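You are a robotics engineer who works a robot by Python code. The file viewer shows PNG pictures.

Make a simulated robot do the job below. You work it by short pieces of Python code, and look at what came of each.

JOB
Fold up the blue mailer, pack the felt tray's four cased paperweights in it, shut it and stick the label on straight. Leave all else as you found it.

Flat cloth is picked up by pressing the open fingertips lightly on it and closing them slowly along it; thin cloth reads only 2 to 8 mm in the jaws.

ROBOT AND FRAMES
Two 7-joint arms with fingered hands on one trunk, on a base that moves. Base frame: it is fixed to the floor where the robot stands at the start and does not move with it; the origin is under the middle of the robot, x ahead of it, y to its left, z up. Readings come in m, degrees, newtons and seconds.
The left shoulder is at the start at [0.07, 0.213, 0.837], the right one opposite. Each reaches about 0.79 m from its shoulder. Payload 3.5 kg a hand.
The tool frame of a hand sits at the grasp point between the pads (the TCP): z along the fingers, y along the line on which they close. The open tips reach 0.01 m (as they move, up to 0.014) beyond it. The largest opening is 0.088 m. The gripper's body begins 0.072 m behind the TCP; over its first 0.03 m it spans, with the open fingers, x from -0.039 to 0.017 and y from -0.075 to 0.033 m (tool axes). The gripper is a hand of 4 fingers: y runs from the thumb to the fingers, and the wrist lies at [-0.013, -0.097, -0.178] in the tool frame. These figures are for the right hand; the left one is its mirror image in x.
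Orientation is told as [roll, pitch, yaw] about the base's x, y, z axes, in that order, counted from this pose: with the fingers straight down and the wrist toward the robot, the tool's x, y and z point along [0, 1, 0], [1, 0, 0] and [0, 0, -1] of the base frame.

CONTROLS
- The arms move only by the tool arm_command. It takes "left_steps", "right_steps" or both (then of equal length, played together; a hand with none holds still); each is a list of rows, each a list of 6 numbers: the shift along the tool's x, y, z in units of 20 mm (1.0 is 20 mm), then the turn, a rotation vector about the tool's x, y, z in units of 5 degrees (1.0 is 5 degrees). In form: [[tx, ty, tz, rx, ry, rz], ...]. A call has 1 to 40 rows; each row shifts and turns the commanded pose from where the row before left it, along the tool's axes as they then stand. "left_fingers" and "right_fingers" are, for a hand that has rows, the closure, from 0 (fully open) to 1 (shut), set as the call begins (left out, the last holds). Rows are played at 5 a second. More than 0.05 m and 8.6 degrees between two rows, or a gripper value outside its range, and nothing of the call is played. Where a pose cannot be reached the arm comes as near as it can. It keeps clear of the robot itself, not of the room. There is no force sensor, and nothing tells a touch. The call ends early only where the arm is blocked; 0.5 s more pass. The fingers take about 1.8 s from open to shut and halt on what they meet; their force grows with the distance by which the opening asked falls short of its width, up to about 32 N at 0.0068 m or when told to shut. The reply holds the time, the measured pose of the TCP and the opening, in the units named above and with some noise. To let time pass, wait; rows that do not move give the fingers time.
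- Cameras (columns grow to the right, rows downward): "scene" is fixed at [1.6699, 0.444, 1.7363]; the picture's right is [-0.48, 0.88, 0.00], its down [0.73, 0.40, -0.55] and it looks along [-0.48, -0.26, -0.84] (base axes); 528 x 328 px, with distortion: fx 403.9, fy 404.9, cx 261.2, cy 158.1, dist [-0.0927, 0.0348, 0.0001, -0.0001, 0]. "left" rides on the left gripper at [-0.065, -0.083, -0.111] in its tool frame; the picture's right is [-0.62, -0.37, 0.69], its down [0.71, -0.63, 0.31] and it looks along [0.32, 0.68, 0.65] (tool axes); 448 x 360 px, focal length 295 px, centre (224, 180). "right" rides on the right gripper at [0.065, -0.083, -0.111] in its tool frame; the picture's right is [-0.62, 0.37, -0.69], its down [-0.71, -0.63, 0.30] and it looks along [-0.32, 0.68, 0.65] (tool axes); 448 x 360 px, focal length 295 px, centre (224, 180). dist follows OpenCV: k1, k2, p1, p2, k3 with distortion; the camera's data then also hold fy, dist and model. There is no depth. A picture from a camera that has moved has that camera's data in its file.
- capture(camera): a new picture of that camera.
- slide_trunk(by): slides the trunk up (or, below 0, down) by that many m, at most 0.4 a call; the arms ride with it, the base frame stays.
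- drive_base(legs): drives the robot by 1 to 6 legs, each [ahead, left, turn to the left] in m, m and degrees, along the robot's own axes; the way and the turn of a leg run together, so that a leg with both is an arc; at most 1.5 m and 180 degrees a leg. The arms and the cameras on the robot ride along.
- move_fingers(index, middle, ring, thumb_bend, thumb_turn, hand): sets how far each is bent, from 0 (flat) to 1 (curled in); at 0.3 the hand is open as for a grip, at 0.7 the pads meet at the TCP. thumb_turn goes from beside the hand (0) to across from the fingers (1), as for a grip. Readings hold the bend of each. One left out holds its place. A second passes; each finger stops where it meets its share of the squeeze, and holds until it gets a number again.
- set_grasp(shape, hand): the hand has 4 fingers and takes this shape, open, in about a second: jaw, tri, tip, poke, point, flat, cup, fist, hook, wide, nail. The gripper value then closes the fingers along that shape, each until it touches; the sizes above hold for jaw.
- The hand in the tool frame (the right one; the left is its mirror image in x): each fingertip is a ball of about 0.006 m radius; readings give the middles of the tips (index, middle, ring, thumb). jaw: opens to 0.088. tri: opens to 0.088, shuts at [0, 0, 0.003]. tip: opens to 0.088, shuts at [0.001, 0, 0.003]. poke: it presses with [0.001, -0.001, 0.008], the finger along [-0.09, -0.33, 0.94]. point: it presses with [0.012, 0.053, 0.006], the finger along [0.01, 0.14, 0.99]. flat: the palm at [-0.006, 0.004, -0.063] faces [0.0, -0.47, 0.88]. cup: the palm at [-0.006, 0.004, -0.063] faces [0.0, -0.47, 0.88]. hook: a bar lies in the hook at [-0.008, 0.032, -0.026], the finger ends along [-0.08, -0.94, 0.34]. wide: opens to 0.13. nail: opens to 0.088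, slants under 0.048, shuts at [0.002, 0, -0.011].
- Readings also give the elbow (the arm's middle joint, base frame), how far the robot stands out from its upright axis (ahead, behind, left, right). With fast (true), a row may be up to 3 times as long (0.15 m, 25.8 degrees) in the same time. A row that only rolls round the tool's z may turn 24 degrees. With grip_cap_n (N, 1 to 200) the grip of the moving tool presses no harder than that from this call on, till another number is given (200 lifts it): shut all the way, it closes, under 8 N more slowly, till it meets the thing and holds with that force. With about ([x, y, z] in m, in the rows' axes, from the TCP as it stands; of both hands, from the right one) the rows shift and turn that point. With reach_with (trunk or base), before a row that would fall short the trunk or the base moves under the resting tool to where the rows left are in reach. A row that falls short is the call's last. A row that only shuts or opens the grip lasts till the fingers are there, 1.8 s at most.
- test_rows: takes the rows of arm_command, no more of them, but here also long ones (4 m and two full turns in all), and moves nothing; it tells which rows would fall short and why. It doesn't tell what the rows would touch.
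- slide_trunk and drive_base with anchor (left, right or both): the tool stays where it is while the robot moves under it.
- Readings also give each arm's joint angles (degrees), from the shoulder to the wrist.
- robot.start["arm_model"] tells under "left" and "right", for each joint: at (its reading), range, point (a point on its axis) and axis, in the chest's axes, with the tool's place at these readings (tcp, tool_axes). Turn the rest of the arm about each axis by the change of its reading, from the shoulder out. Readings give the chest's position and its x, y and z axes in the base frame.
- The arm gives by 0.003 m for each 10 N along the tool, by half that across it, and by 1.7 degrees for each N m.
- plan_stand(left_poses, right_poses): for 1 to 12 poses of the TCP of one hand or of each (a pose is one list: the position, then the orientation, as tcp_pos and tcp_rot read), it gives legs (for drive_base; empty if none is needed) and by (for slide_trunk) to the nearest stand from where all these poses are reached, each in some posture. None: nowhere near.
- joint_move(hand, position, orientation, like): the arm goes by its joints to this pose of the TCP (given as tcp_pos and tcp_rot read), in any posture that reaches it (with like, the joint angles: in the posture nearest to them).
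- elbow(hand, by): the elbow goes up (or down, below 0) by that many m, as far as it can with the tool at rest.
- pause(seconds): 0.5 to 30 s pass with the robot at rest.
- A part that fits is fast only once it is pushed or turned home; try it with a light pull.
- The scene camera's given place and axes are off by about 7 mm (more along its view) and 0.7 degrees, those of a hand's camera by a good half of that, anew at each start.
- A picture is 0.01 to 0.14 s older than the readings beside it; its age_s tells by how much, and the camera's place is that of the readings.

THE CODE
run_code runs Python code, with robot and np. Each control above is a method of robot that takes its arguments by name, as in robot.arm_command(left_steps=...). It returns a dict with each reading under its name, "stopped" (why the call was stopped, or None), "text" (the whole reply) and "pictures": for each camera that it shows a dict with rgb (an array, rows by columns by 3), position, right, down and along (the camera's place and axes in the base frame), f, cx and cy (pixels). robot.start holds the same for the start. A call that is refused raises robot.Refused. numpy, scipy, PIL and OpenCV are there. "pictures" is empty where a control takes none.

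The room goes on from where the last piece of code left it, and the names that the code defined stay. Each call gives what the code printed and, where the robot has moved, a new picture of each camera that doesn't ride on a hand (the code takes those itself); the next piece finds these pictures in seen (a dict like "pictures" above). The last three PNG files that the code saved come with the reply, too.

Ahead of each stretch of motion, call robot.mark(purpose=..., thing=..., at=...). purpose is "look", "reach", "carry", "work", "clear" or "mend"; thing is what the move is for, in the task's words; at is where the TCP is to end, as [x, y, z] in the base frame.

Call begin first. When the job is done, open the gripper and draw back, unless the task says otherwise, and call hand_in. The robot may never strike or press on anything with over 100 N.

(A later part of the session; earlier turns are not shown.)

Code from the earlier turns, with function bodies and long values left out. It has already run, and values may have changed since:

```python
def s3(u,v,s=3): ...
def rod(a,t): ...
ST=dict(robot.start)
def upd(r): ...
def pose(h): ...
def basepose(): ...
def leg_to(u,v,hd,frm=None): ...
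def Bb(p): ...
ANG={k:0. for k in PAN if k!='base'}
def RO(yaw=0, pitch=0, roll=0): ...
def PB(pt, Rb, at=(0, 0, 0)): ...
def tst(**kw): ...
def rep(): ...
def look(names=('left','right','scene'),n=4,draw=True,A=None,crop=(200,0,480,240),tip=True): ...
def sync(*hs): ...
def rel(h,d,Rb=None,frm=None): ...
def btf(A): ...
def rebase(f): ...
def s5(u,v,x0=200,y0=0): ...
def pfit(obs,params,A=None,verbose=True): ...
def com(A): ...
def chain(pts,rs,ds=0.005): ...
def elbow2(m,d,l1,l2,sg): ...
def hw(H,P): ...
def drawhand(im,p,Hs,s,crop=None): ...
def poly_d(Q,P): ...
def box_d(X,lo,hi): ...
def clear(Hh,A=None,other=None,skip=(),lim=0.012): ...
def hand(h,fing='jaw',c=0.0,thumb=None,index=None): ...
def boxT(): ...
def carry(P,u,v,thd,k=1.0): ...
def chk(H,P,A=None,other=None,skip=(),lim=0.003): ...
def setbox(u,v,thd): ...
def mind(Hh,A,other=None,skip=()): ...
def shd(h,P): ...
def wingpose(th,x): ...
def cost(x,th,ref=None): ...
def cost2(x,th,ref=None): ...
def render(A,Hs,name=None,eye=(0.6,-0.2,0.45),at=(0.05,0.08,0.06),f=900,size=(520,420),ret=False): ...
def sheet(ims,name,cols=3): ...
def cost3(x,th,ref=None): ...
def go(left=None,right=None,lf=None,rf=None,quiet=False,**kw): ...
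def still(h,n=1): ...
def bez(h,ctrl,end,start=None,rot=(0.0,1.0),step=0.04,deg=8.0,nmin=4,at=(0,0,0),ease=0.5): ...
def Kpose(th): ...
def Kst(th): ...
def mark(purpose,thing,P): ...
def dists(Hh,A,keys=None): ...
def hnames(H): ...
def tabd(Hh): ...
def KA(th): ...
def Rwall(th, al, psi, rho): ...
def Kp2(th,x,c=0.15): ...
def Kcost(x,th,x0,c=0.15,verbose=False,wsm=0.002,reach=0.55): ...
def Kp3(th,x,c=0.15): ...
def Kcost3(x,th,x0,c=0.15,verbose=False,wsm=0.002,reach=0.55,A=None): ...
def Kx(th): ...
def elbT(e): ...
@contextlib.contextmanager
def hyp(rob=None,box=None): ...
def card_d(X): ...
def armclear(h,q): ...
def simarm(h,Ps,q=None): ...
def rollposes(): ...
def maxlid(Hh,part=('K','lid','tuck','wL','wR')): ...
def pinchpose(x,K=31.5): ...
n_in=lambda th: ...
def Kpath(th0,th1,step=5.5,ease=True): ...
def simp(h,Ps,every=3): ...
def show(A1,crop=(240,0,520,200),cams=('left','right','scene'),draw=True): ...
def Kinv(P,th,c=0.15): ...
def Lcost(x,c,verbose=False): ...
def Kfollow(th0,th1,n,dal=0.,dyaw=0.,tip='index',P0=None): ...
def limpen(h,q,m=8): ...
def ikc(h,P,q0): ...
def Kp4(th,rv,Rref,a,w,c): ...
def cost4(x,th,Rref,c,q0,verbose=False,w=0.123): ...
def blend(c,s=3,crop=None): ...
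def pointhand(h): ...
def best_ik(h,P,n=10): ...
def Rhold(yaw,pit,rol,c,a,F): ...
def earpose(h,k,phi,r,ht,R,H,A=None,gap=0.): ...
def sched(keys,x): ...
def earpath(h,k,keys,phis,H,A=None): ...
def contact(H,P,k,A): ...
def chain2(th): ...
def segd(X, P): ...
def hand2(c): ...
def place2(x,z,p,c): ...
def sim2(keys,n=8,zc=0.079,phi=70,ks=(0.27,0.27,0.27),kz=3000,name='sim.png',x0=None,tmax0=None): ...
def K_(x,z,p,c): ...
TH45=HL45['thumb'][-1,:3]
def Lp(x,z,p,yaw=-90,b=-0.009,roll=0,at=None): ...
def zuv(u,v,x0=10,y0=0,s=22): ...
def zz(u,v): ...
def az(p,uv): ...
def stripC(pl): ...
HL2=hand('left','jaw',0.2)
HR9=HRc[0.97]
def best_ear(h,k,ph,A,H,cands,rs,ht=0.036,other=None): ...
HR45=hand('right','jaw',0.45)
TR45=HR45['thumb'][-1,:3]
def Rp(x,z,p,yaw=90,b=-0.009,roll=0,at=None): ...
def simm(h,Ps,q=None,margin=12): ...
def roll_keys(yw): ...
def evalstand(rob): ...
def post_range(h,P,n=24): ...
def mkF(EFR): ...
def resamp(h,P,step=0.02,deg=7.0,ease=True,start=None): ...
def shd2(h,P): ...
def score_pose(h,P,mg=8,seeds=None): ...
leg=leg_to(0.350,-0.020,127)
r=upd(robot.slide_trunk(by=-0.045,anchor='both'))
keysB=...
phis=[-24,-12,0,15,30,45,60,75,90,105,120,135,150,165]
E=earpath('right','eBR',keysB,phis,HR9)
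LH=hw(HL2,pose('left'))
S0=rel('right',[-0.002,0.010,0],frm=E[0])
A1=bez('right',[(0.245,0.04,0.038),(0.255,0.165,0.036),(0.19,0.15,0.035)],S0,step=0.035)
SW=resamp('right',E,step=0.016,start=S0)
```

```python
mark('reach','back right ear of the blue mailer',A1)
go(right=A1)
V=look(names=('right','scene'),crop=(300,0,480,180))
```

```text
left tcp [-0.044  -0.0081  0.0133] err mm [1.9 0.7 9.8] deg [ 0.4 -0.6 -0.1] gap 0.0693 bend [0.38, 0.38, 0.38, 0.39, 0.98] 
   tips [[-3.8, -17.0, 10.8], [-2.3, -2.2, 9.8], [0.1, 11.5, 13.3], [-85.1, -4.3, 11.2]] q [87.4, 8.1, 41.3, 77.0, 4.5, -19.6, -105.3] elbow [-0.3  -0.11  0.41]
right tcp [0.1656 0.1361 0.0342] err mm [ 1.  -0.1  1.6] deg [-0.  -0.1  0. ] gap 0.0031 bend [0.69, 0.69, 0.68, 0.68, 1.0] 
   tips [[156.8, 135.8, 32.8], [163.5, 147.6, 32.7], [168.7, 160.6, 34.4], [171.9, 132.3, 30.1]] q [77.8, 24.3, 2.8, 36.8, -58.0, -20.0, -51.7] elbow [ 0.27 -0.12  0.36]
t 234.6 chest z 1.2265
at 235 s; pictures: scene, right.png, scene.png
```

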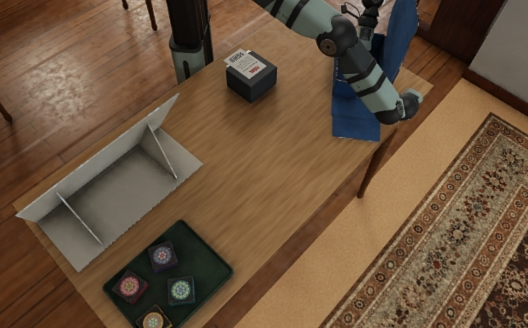

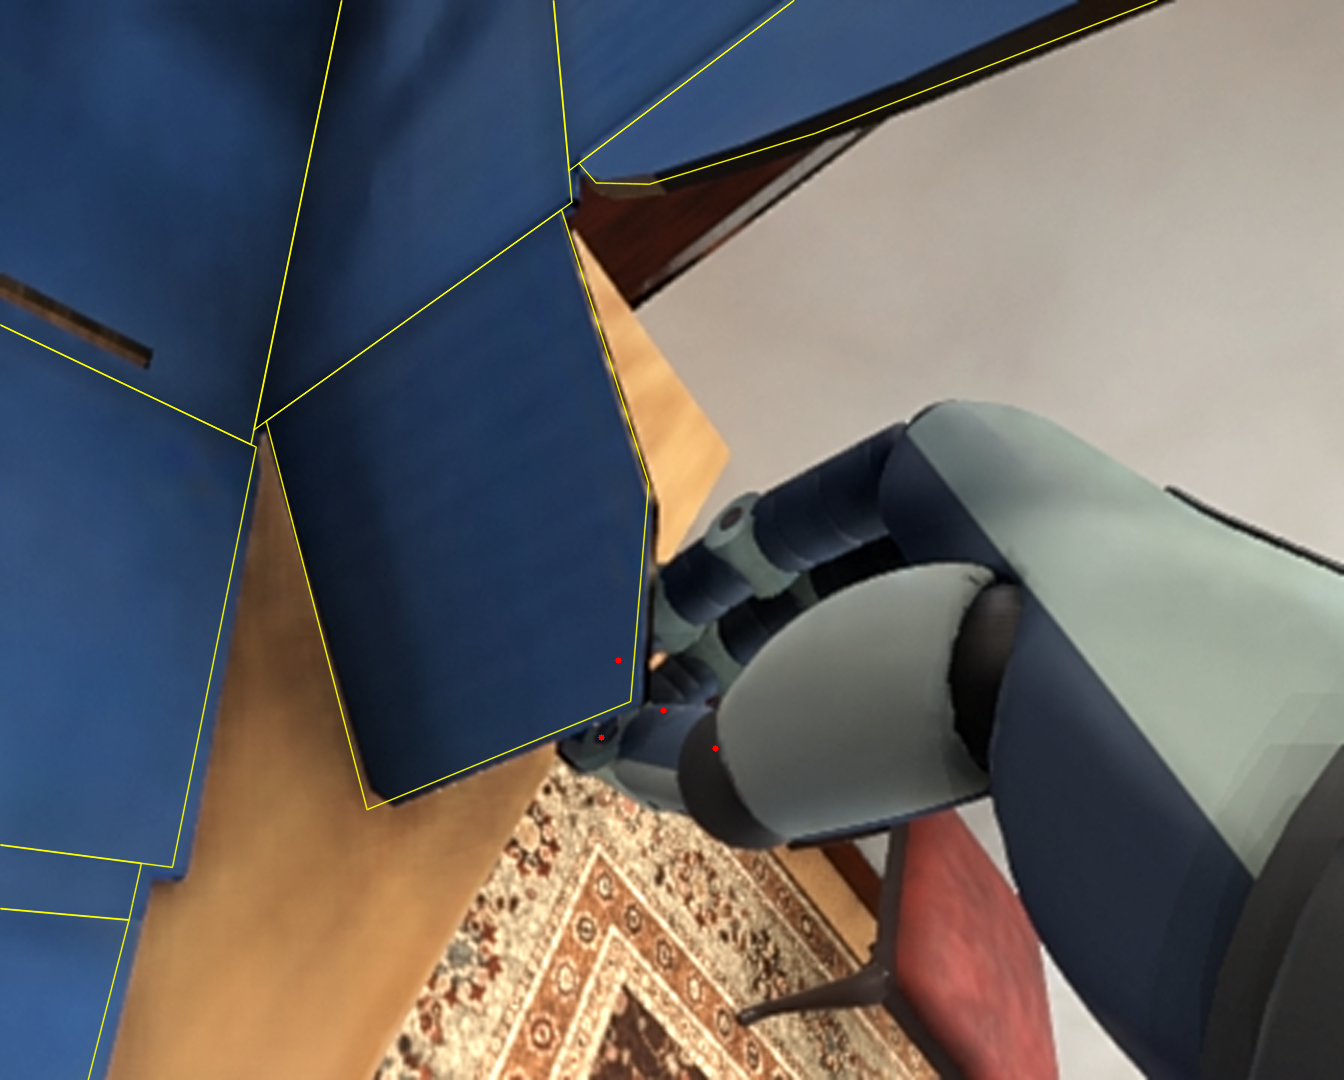

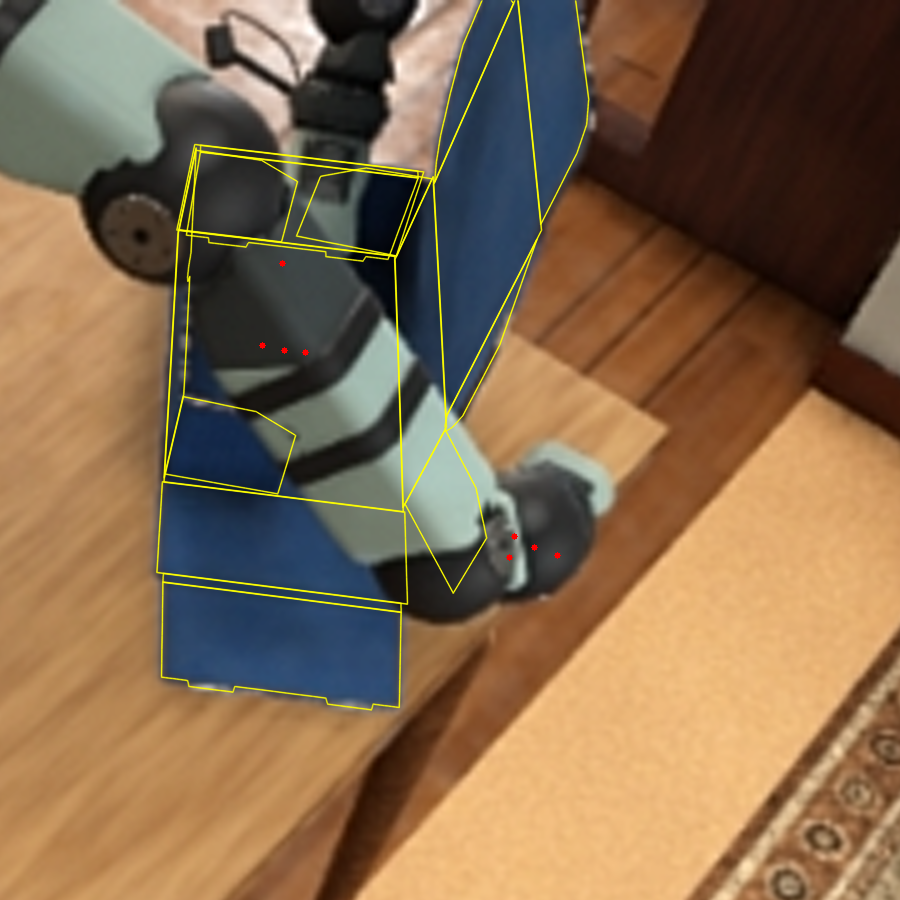

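```python
P1=resamp('right',E[:9],step=0.017)
mark('work','back right ear of the blue mailer',E[-1])
go(right=P1)
V=look(A={'eBR':90},crop=(300,0,480,180))
```

```text
left tcp [-0.0437 -0.0097  0.0144] err mm [ 2.3 -0.9 10.9] deg [ 0.4 -0.6 -0.1] gap 0.0693 bend [0.38, 0.38, 0.38, 0.39, 0.98] 
   tips [[-3.5, -18.6, 11.9], [-1.2, -3.5, 11.1], [0.4, 9.8, 14.4], [-84.8, -5.9, 12.3]] q [87.3, 8.1, 41.2, 76.9, 4.5, -19.8, -105.3] elbow [-0.3  -0.11  0.41]
right tcp [0.1339 0.0274 0.0417] err mm [-2.3 -0.3 -0.4] deg [-0.2  0.  -0. ] gap 0.0026 bend [0.68, 0.69, 0.68, 0.68, 1.0] 
   tips [[124.3, 27.2, 41.4], [133.1, 39.2, 42.0], [140.3, 51.2, 43.9], [138.7, 23.6, 36.0]] q [86.7, 27.9, -6.7, 81.7, -72.3, 7.1, -80.8] elbow [ 0.29 -0.12  0.4 ]
t 237.6 chest z 1.2265
at 238 s; pictures: scene, left.png, right.png, scene.png
```

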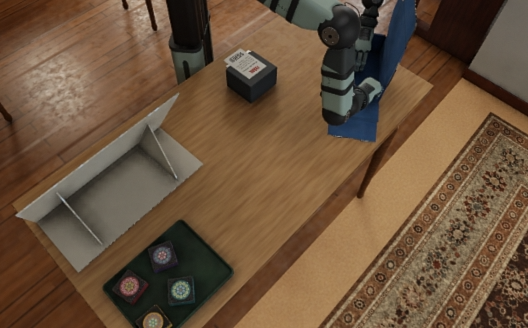

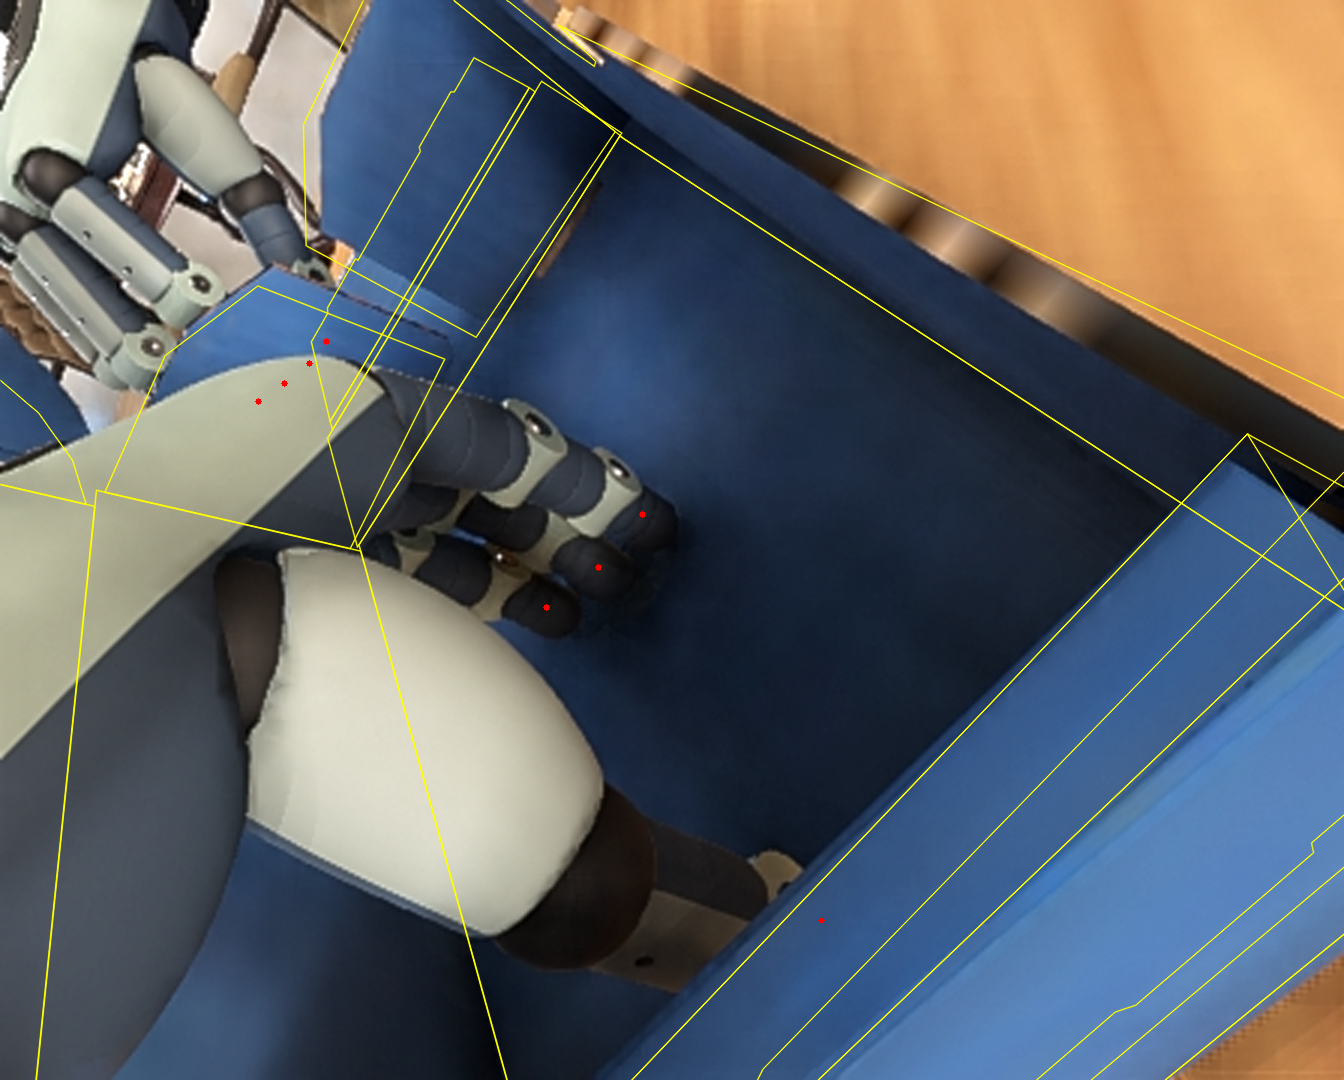

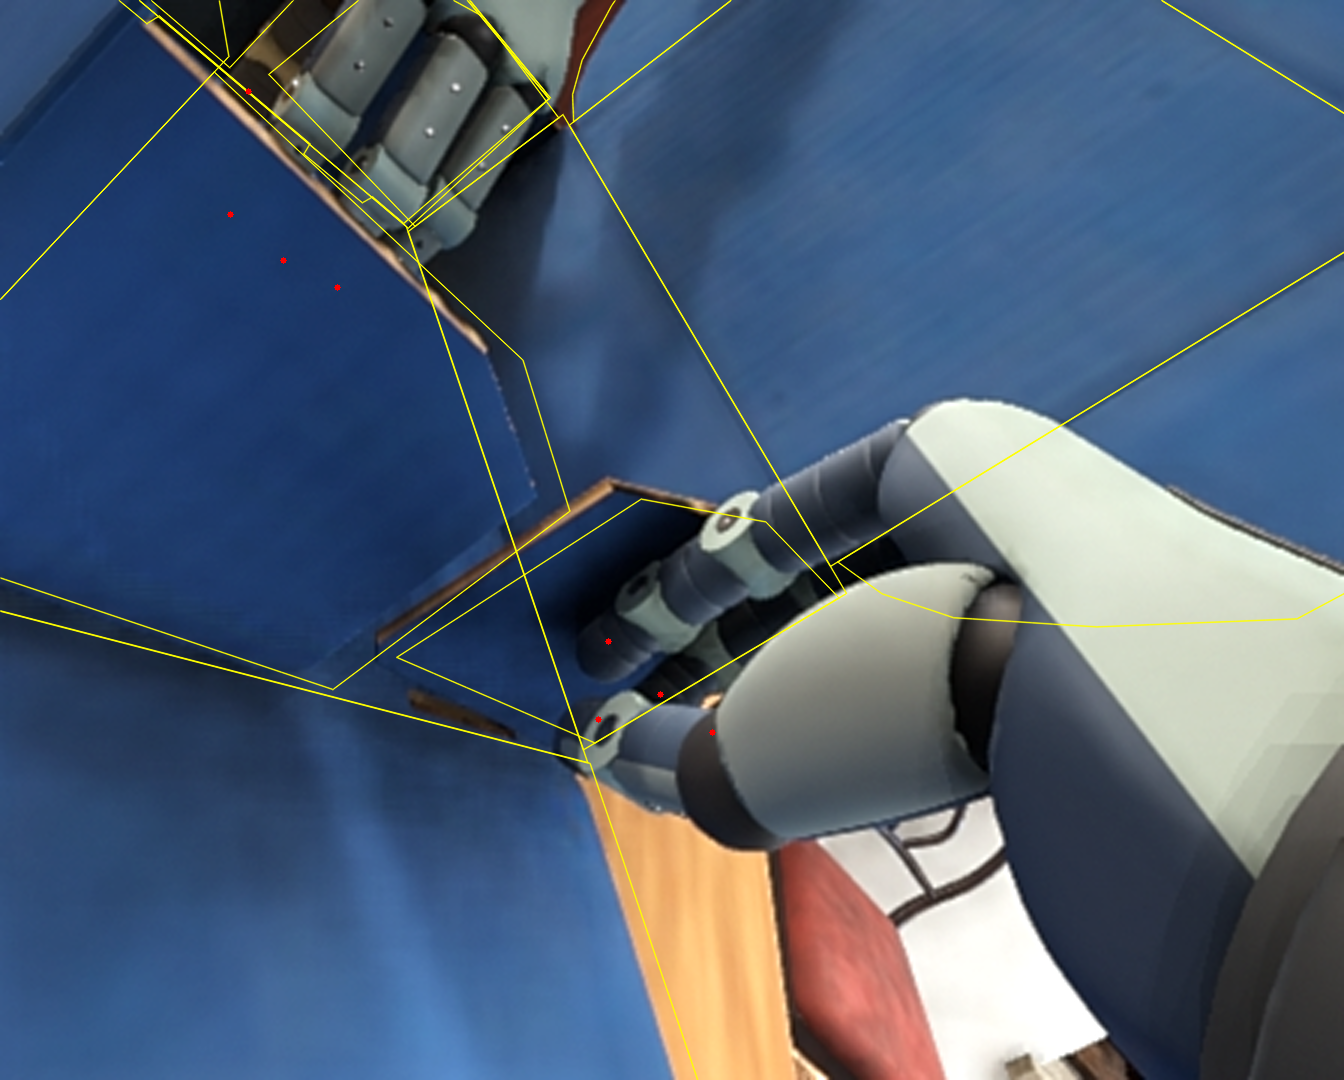

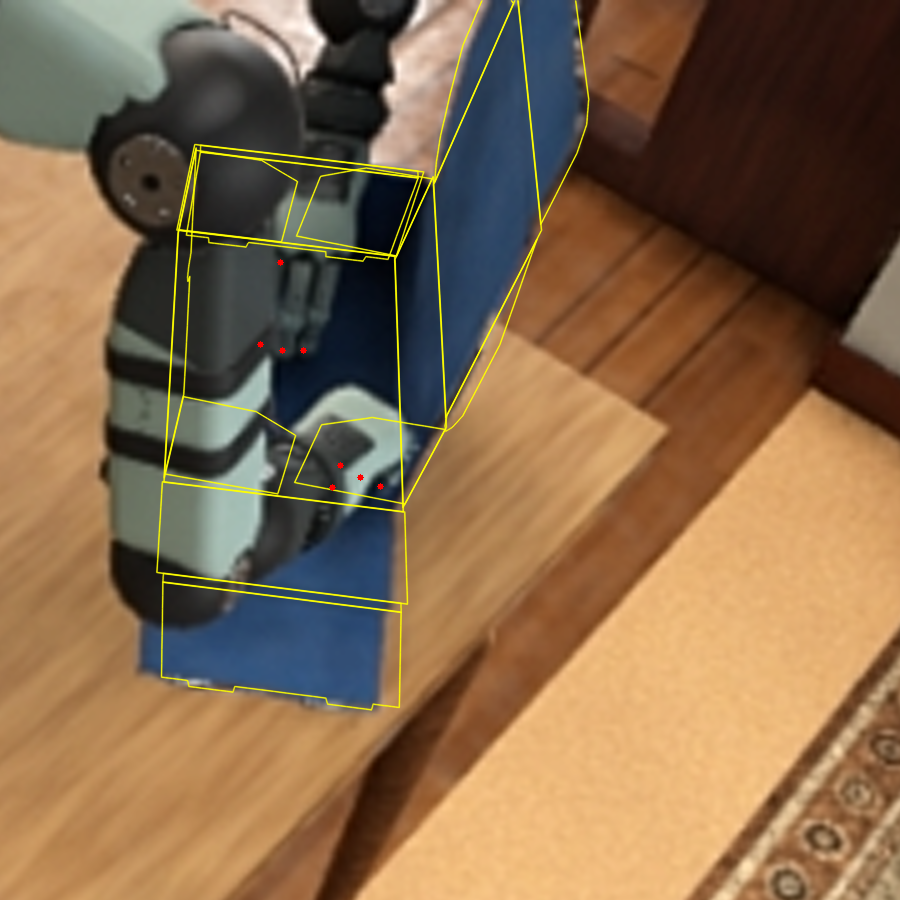

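```python
f=pfit([(V['scene'],'iR',(0.2727,-0.0705),s5(138,672,300)),(V['scene'],'iR',(0.2727,0.0705),s5(379,711,300)),
        (V['right'],'eFR',(0.16,-0.147),s3(486,350)),(V['right'],'eFR',(0.187,-0.133),s3(534,495)),
        (V['right'],'eBR',(0.187,0.133),s3(610,483)),(V['right'],'eBR',(0.187,0.0795),s3(378,640)),
        (V['right'],'K',(-0.1152,0.151),s3(556,122)),(V['left'],'eBR',(0.187,0.133),s3(273,266)),(V['left'],'eFR',(0.16,-0.147),s3(322,117)),(V['left'],'base',(0.1188,-0.076),s3(630,118)),(V['right'],'base',(0.1188,0.076),s3(578,772))],
       ['da','db','dth','eBR','eFR','K'],A={'eBR':90})
show(f,crop=(300,0,480,180))
```

```text
{'da': 1.8, 'db': -2.6, 'dth': -1.7, 'eBR': 92.8, 'eFR': 87.4, 'K': 85.2} [1.0, 0.4, 0.4, -0.2, 1.7, -5.6, 3.7, -0.1, 0.9, -1.2, -4.1, 1.2, 3.2, -0.9, -0.1, 0.6, -2.4, -4.8, 0.8, -0.4, -0.2, 0.4]
at 238 s; pictures: left.png, right.png, scene.png
```

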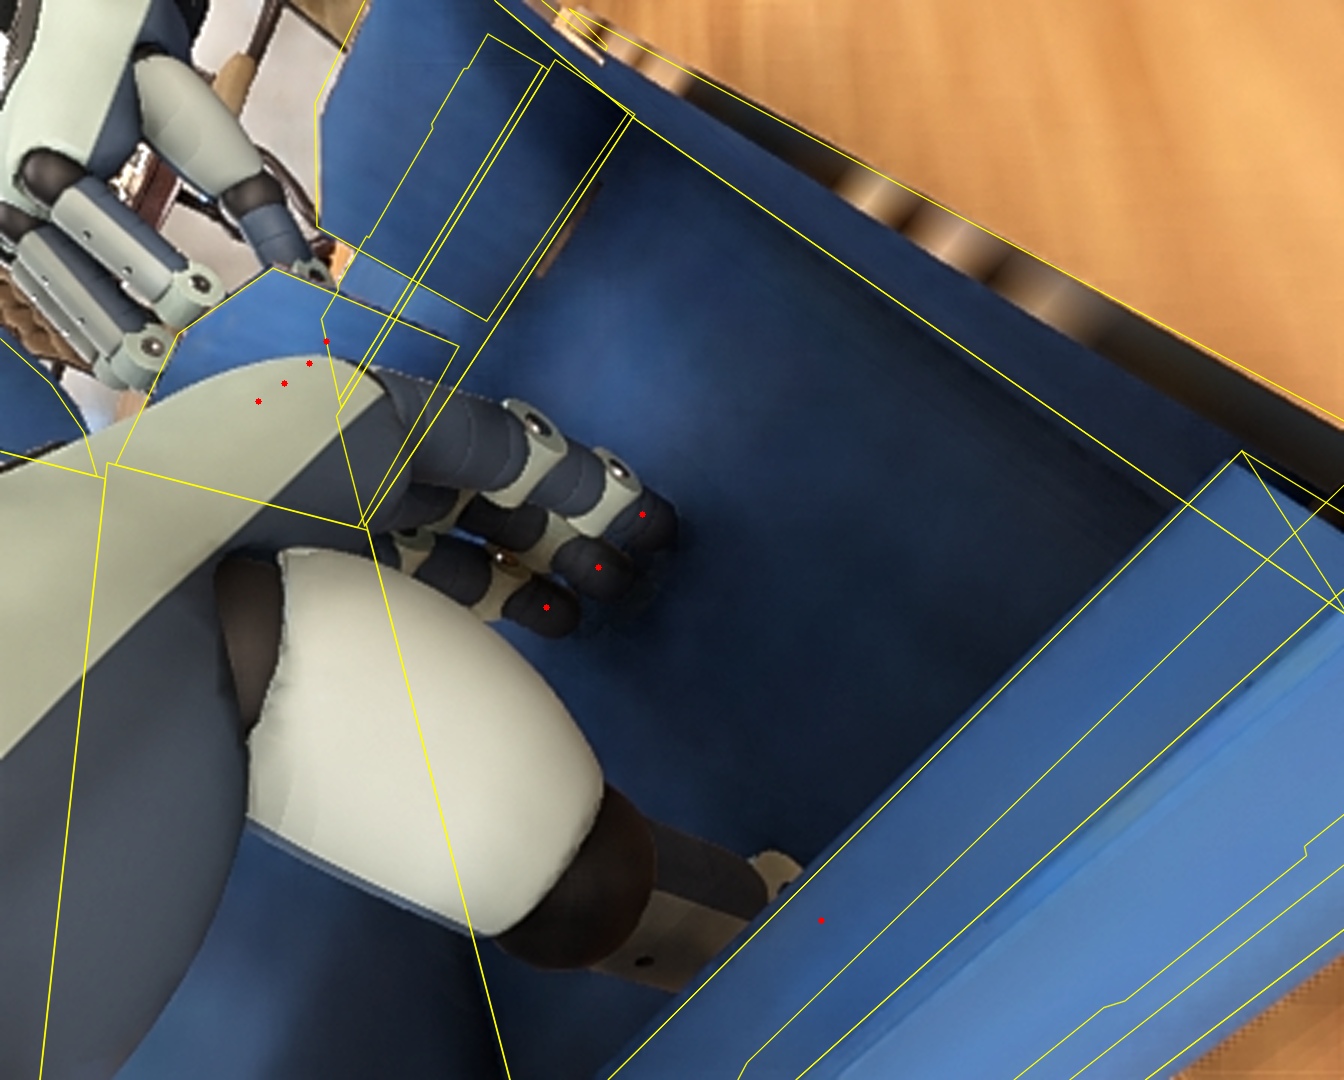

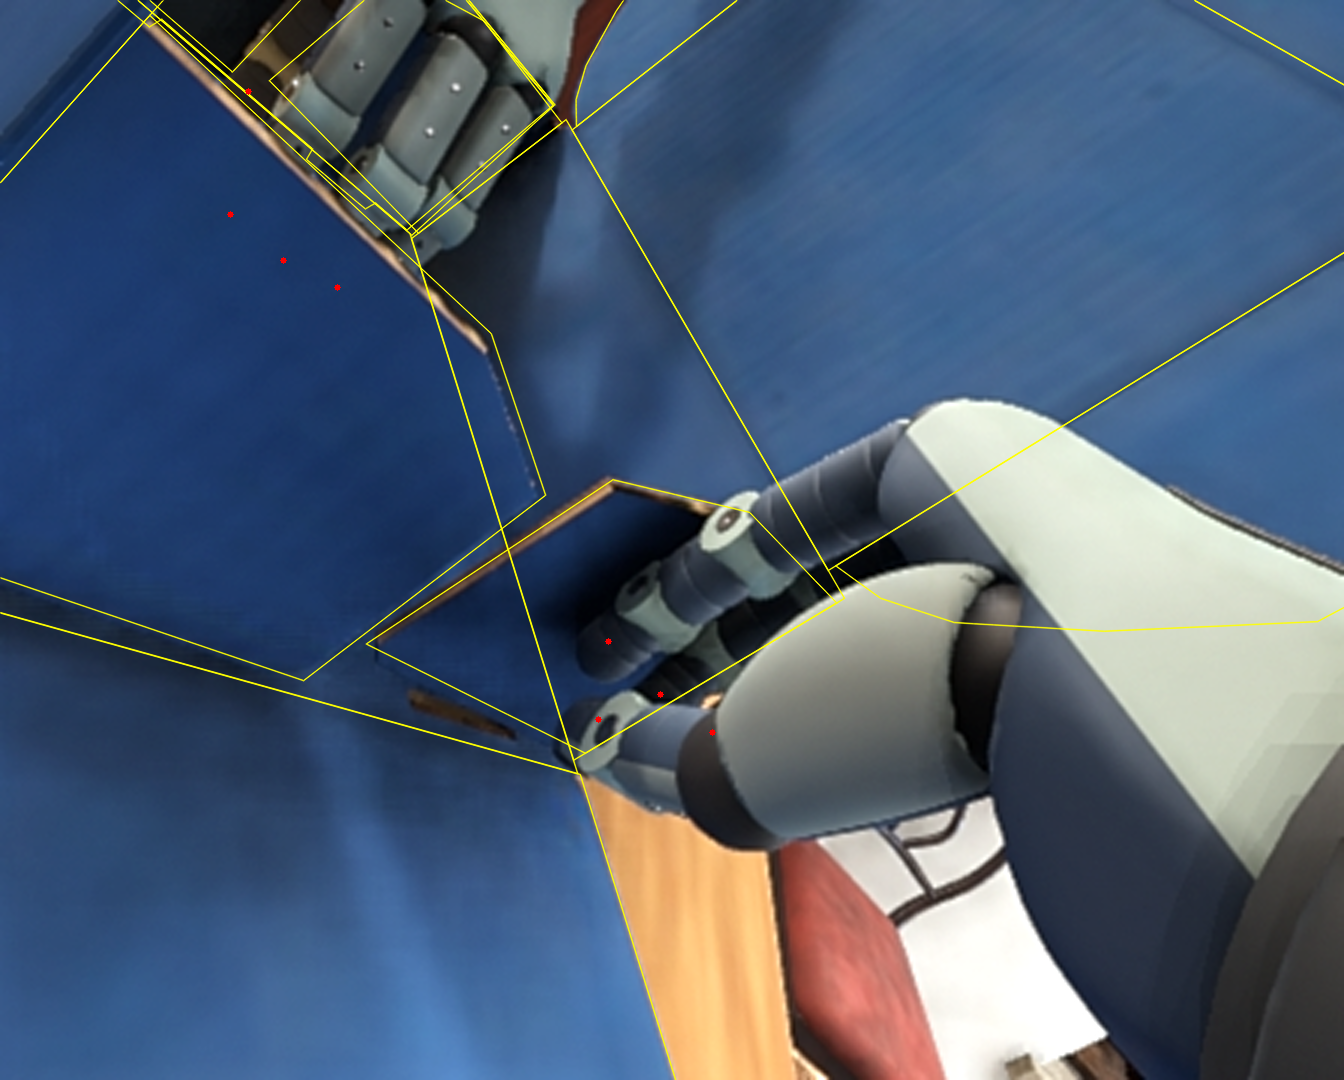

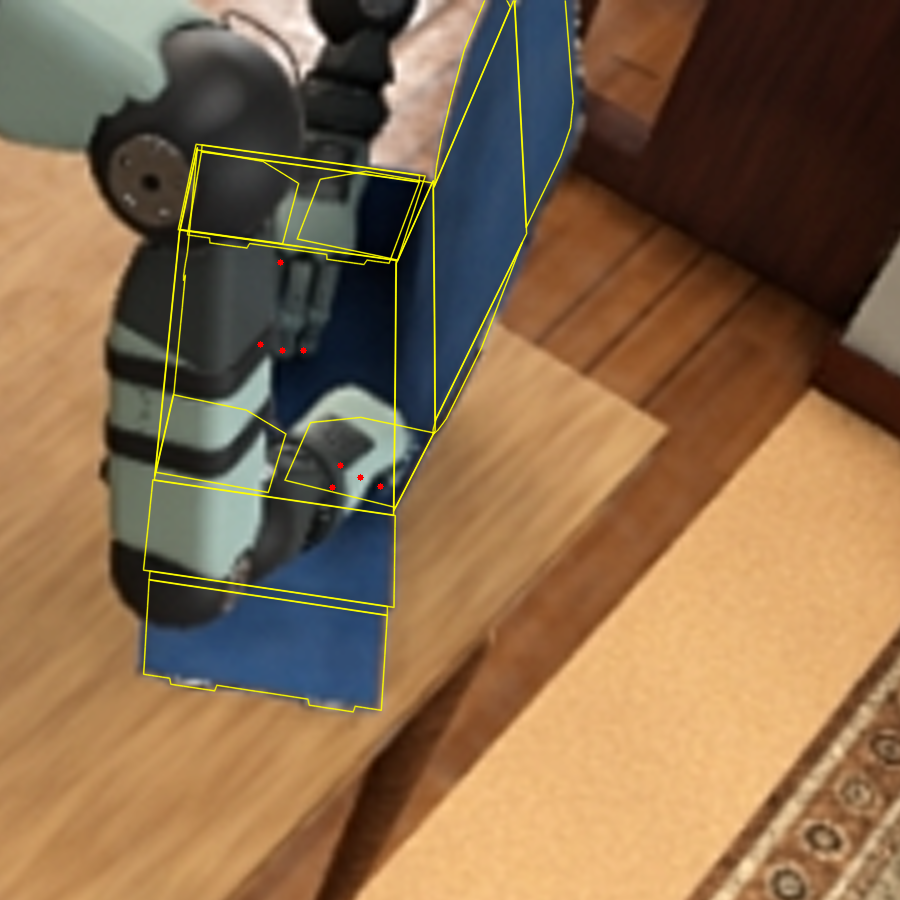

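```python
rebase({'da':1.5,'db':-2.4,'dth':-1.9});ANG.update(eFR=87,K=85)
phis2=[105,120,135,150,165]
E2=earpath('right','eBR',keysB,phis2,HR9);LH=hw(HL2,pose('left'))
for ph,P in zip(phis2,E2): print(ph,Bb(P[0]).round(3),clear(hw(HR9,P),{'eBR':ph},other=LH,lim=0.012))
P2=resamp('right',E2,step=0.015)
if tst(right=P2):
    go(right=P2)
    V=look(A={'eBR':165},crop=(300,0,480,180))
```

```text
105 [0.122 0.024 0.042] {'index-eBR': -0.0, 'middle-eBR': 3.7, 'ring-eBR': 10.4}
120 [0.107 0.024 0.042] {'index-eBR': 2.0, 'middle-eBR': -0.0, 'ring-eBR': 1.0}
135 [0.096 0.025 0.042] {'index-eBR': 9.9, 'middle-eBR': 3.5, 'ring-eBR': -0.3, 'thumb-eFR': 10.4}
150 [0.085 0.028 0.042] {'middle-eBR': 6.9, 'ring-eBR': -0.3, 'thumb-eFR': 9.8, 'thenar-eFR': 10.3}
165 [0.073 0.035 0.041] {'ring-K': 11.4, 'ring-lid': 11.5, 'middle-eBR': 9.9, 'ring-eBR': -0.1}
every row is in reach
left tcp [-0.0465 -0.0069  0.0137] err mm [ 0.7  1.1 10.2] deg [ 0.6 -0.6  0.1] gap 0.0692 bend [0.38, 0.38, 0.38, 0.39, 0.98] 
   tips [[-6.0, -14.3, 11.2], [-5.3, -0.2, 10.5], [-3.1, 14.3, 13.8], [-87.7, -4.6, 11.6]] q [87.3, 8.1, 41.2, 76.8, 4.5, -19.5, -105.3] elbow [-0.3  -0.12  0.41]
right tcp [0.0705 0.0358 0.0402] err mm [-2.6  0.4 -0.7] deg [-0.3  0.2 -0. ] gap 0.0037 bend [0.69, 0.68, 0.69, 0.68, 1.0] 
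   tips [[61.5, 34.1, 40.8], [65.2, 46.0, 40.4], [71.8, 59.6, 43.6], [76.1, 33.3, 34.4]] q [85.2, 22.3, -1.6, 74.9, -68.4, -2.2, -79.3] elbow [ 0.26 -0.1   0.4 ]
t 239.5 chest z 1.2255
at 239 s; pictures: scene, left.png, right.png, scene.png
```

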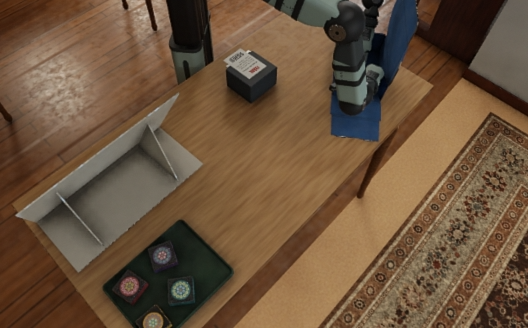

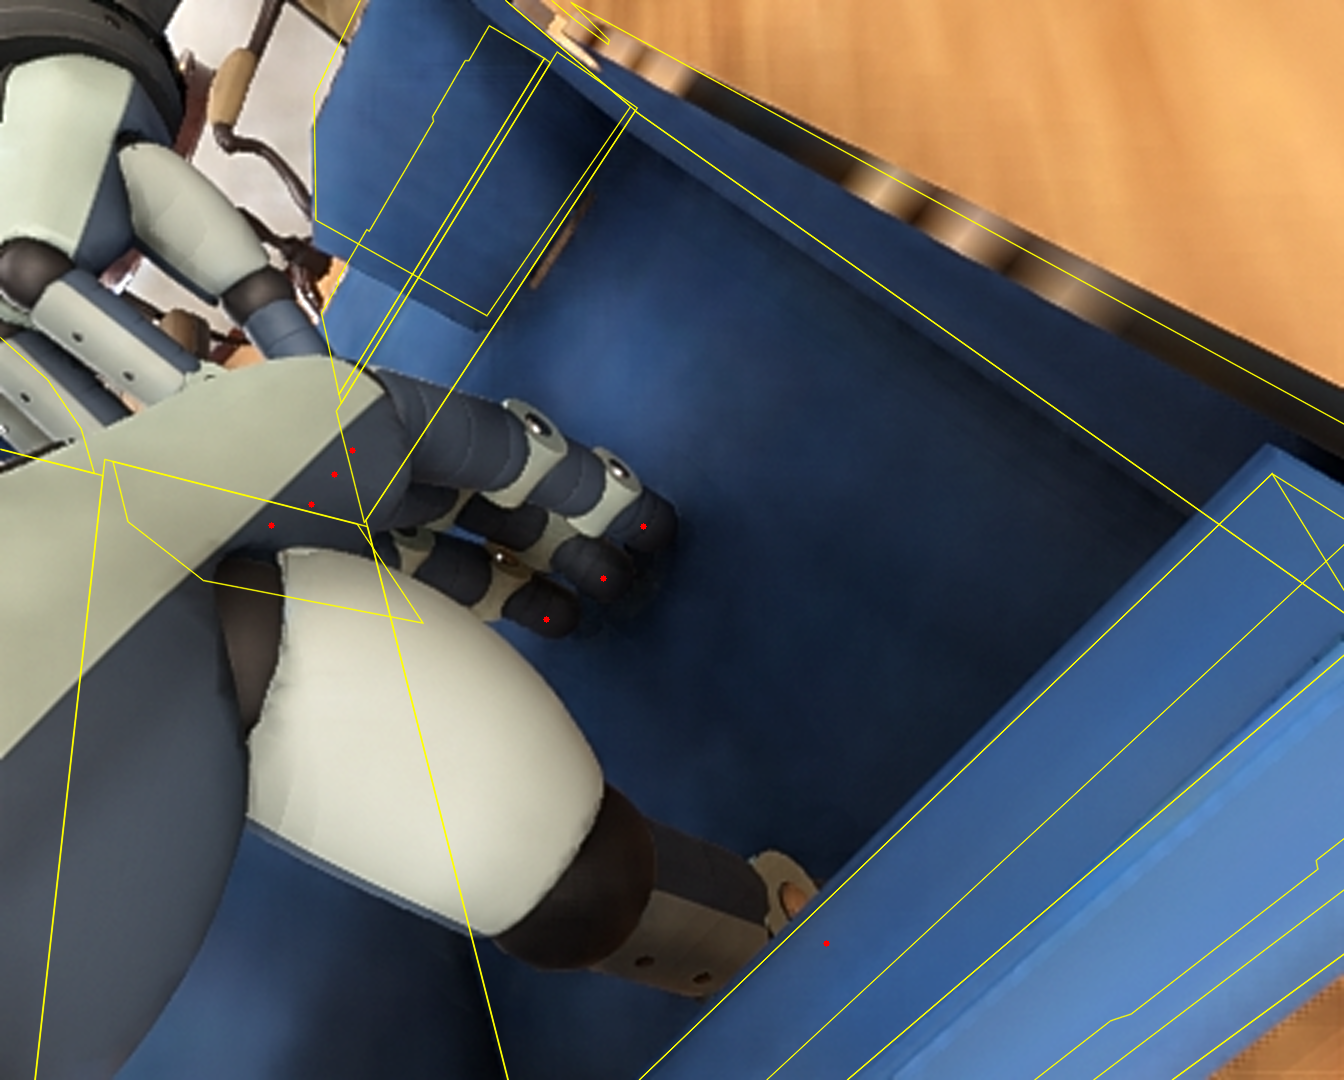

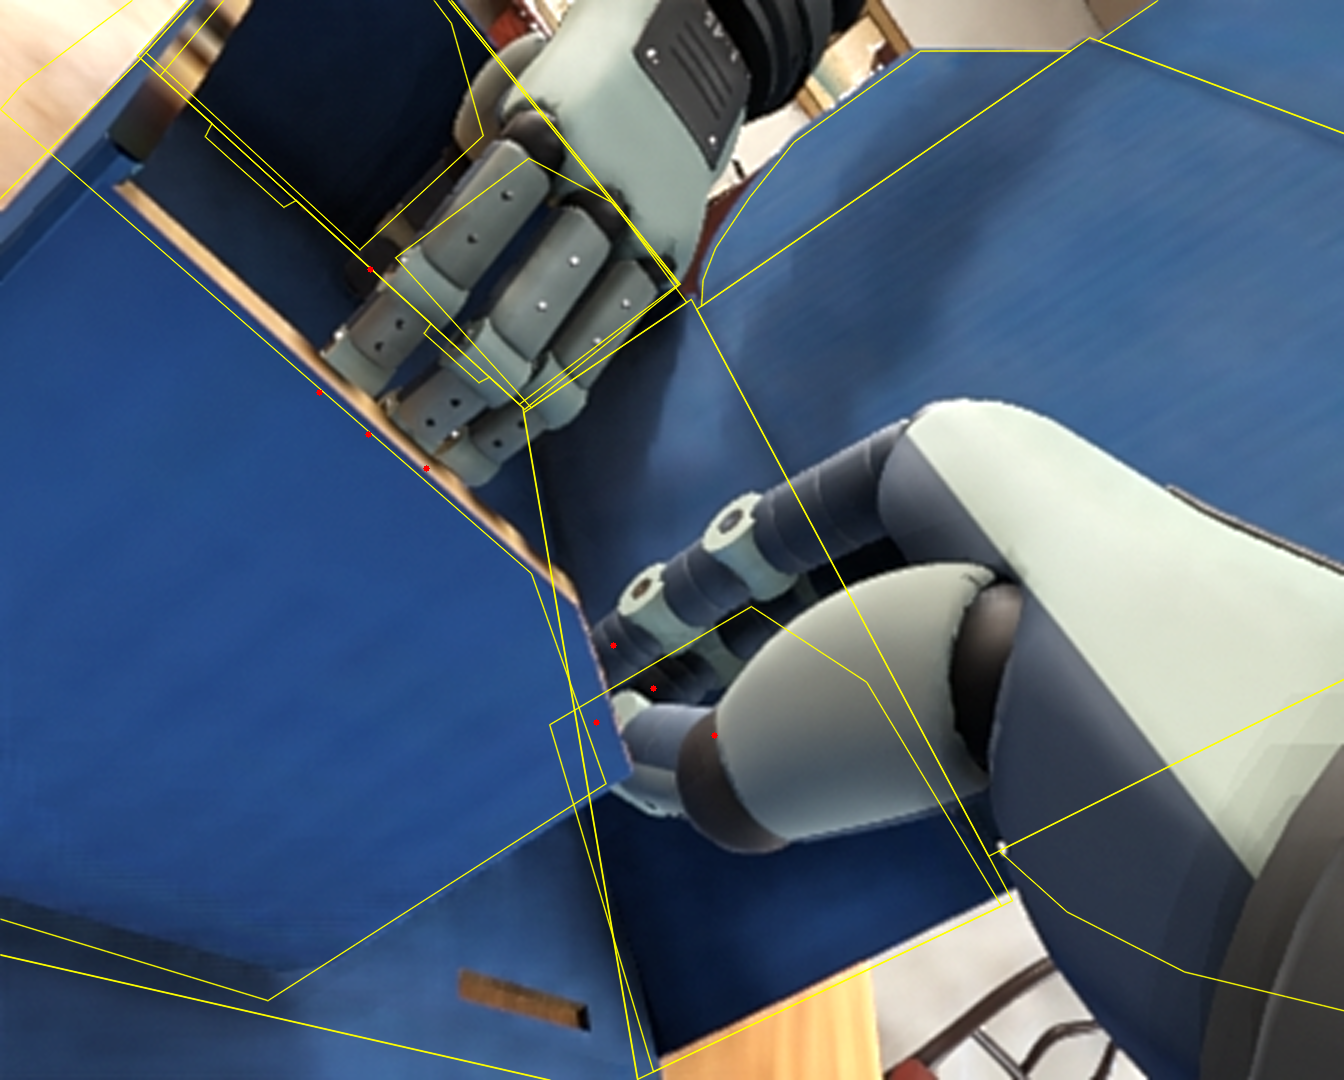

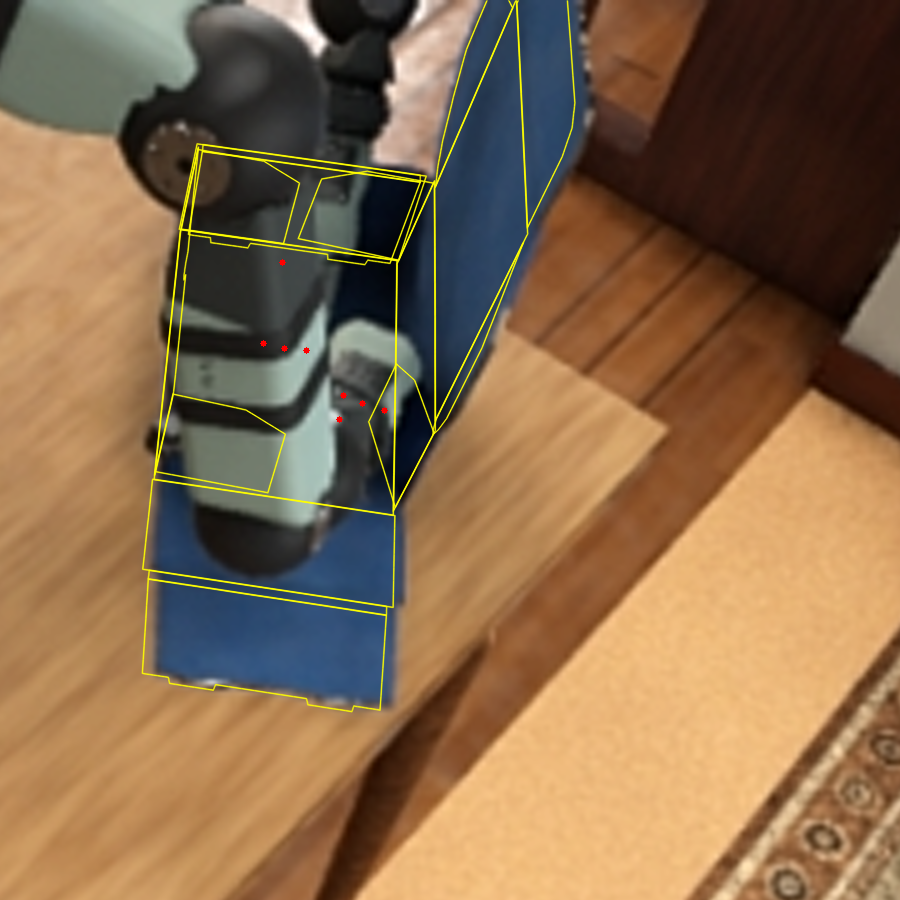

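```python
print(TH45,TR45)
rebase({'da':-1.0,'db':1.5,'dth':1.5})
A0={'eBR':85,'eFR':87}
# back out
phis3=[150,135,120,105,90,75]
E3=earpath('right','eBR',keysB,phis3,HR9)
PRE=Rp(-0.178,0.017,48,72)
print('pre tcp',Bb(PRE[0]).round(3),shd2('right',PRE),clear(hw(HR45,PRE),A0,lim=0.015))
for x,z,p,y in [(-0.178,0.017,48,72),(-0.138,0.017,48,75),(-0.138,0.014,45,75),(-0.138,0.017,52,75),(-0.138,0.017,48,82)]:
    P=Rp(x,z,p,y);H=hw(HR45,P);print(x,z,p,y,round(shd2('right',P),3),'thumb',(H['thumb'][::4]*1000).round(0).tolist(),clear(H,A0,lim=0.015))
```

```text
[-0.      -0.02965  0.0058 ] [ 0.      -0.02965  0.0058 ]
pre tcp [ 0.282 -0.004  0.043] 0.5764988185203669 {'thumb-table': 10.2}
-0.178 0.017 48 72 0.576 thumb [[334.0, -21.0, 45.0, 10.0], [322.0, -17.0, 33.0, 9.0], [310.0, -13.0, 22.0, 8.0]] {'thumb-table': 10.2}
-0.138 0.017 48 75 0.562 thumb [[294.0, -19.0, 45.0, 10.0], [283.0, -16.0, 33.0, 9.0], [270.0, -12.0, 22.0, 8.0]] {'thumb-iR': 7.7, 'thumb-table': 10.2}
-0.138 0.014 45 75 0.557 thumb [[293.0, -19.0, 44.0, 10.0], [282.0, -16.0, 31.0, 9.0], [270.0, -12.0, 20.0, 8.0]] {'thumb-iR': 4.7, 'thumb-table': 7.2}
-0.138 0.017 52 75 0.572 thumb [[296.0, -20.0, 43.0, 10.0], [284.0, -16.0, 31.0, 9.0], [270.0, -13.0, 21.0, 8.0]] {'thumb-iR': 7.7, 'thumb-table': 10.2}
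-0.138 0.017 48 82 0.577 thumb [[295.0, -14.0, 45.0, 10.0], [283.0, -13.0, 33.0, 9.0], [270.0, -11.0, 22.0, 8.0]] {'thumb-iR': 7.7, 'thumb-table': 10.2}
at 239 s; pictures: none, as the robot has not moved
```

```python
def tiltA(th,A=None):
    R=rod([0,1,0],-np.radians(th));p=np.array([-0.120,0,0]);t=p-R@p
    return {**(A or {}),'ry':-th,'da':t[0]*1e3,'dz':t[2]*1e3}
PRE=Rp(-0.174,0.014,46,73)
OUT=resamp('right',E3[:5],step=0.018,ease=False)
TRV=bez('right',[(0.19,0.03,0.045),(0.27,0.0,0.055)],PRE,start=OUT[-1],step=0.035)
PR=OUT+TRV
print(len(OUT),len(TRV),[Bb(p[0]).round(3).tolist() for p in TRV])
print('R',chk(HR9,TRV[1:],A0,lim=0.01),chk(HR45,TRV[2:],A0,lim=0.01))
LT=PB([-0.1545,-0.006,0.092],RO(-90,0,0))
PL=bez('left',[(-0.046,-0.008,0.12),(-0.07,-0.007,0.125),(-0.1545,-0.006,0.115)],LT,step=0.035)
print(len(PL),[Bb(p[0]).round(3).tolist() for p in PL])
print('L',chk(HL2,resamp('left',PL,step=0.004)[4:],A0,lim=0.012))
tst(right=PR,left=still('left',len(OUT))+PL)
```

```text
5 7 [[0.148, 0.027, 0.042], [0.173, 0.025, 0.044], [0.197, 0.021, 0.046], [0.221, 0.015, 0.048], [0.245, 0.008, 0.048], [0.268, -0.0, 0.045], [0.277, -0.004, 0.039]]
R {} {'thumb-table': (7.2, 4)}
8 [[-0.047, -0.008, 0.018], [-0.048, -0.008, 0.046], [-0.053, -0.008, 0.074], [-0.067, -0.008, 0.099], [-0.091, -0.007, 0.112], [-0.12, -0.006, 0.112], [-0.146, -0.006, 0.103], [-0.154, -0.006, 0.092]]
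L {'index-base': (2.9, 0), 'middle-base': (1.9, 0), 'ring-base': (5.9, 0), 'thumb-base': (3.2, 0), 'index-table': (5.4, 0), 'middle-table': (4.4, 0), 'ring-table': (8.4, 0), 'thumb-table': (5.7, 0), 'thumb-iL': (4.3, 21), 'thumb-sL': (4.9, 22), 'thumb-oL': (10.5, 22), 'middle-sL': (2.0, 55), 'index-sL': (3.1, 55), 'index-iL': (4.3, 55), 'middle-iL': (3.3, 55), 'index-oL': (5.0, 55), 'middle-oL': (4.1, 55), 'ring-sL': (6.0, 55), 'ring-iL': (7.3, 55), 'ring-oL': (7.8, 55)}
every row is in reach
at 239 s; pictures: scene
```

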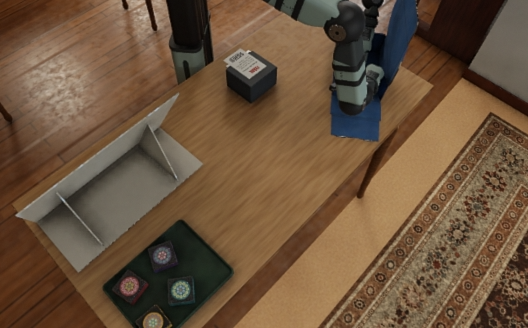

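```python
PL=bez('left',[(-0.043,-0.008,0.13),(-0.055,-0.007,0.135),(-0.1545,-0.006,0.12)],LT,step=0.035)
print('L',{k:v for k,v in chk(HL2,resamp('left',PL,step=0.004)[8:-6],A0,lim=0.012).items()})
mark('clear','back right ear of the blue mailer',OUT)
go(right=OUT+TRV[:1],quiet=True)
mark('reach','right side panel of the blue mailer',PRE)
go(right=TRV[1:],left=PL,rf=0.45)
ANG.update(eBR=85)
V=look(crop=(280,0,480,180))
```

```text
L {'thumb-iL': (11.3, 17)}
left tcp [-0.1553 -0.0071  0.0993] err mm [-0.8 -1.1  7.3] deg [ 0.6 -0.4 -0.3] gap 0.0694 bend [0.38, 0.38, 0.38, 0.39, 0.98] 
   tips [[-114.5, -12.6, 96.6], [-113.5, 2.4, 95.0], [-112.9, 16.1, 99.2], [-196.6, -6.8, 97.3]] q [104.6, 27.6, 37.1, 96.2, 7.0, -22.3, -107.2] elbow [-0.4  -0.14  0.49]
right tcp [ 0.2753 -0.004   0.0393] err mm [-1.8  0.2 -0.1] deg [-0.1  0.  -0.2] gap 0.0472 bend [0.48, 0.48, 0.48, 0.5, 1.0] 
   tips [[251.2, -1.8, 58.7], [255.9, 11.8, 58.4], [261.9, 24.6, 60.9], [294.6, -9.6, 16.0]] q [32.3, 44.4, 106.8, 24.4, -42.5, -93.6, -94.5] elbow [ 0.34 -0.25  0.26]
t 244.6 chest z 1.2245
at 245 s; pictures: scene, left.png, right.png, scene.png
```

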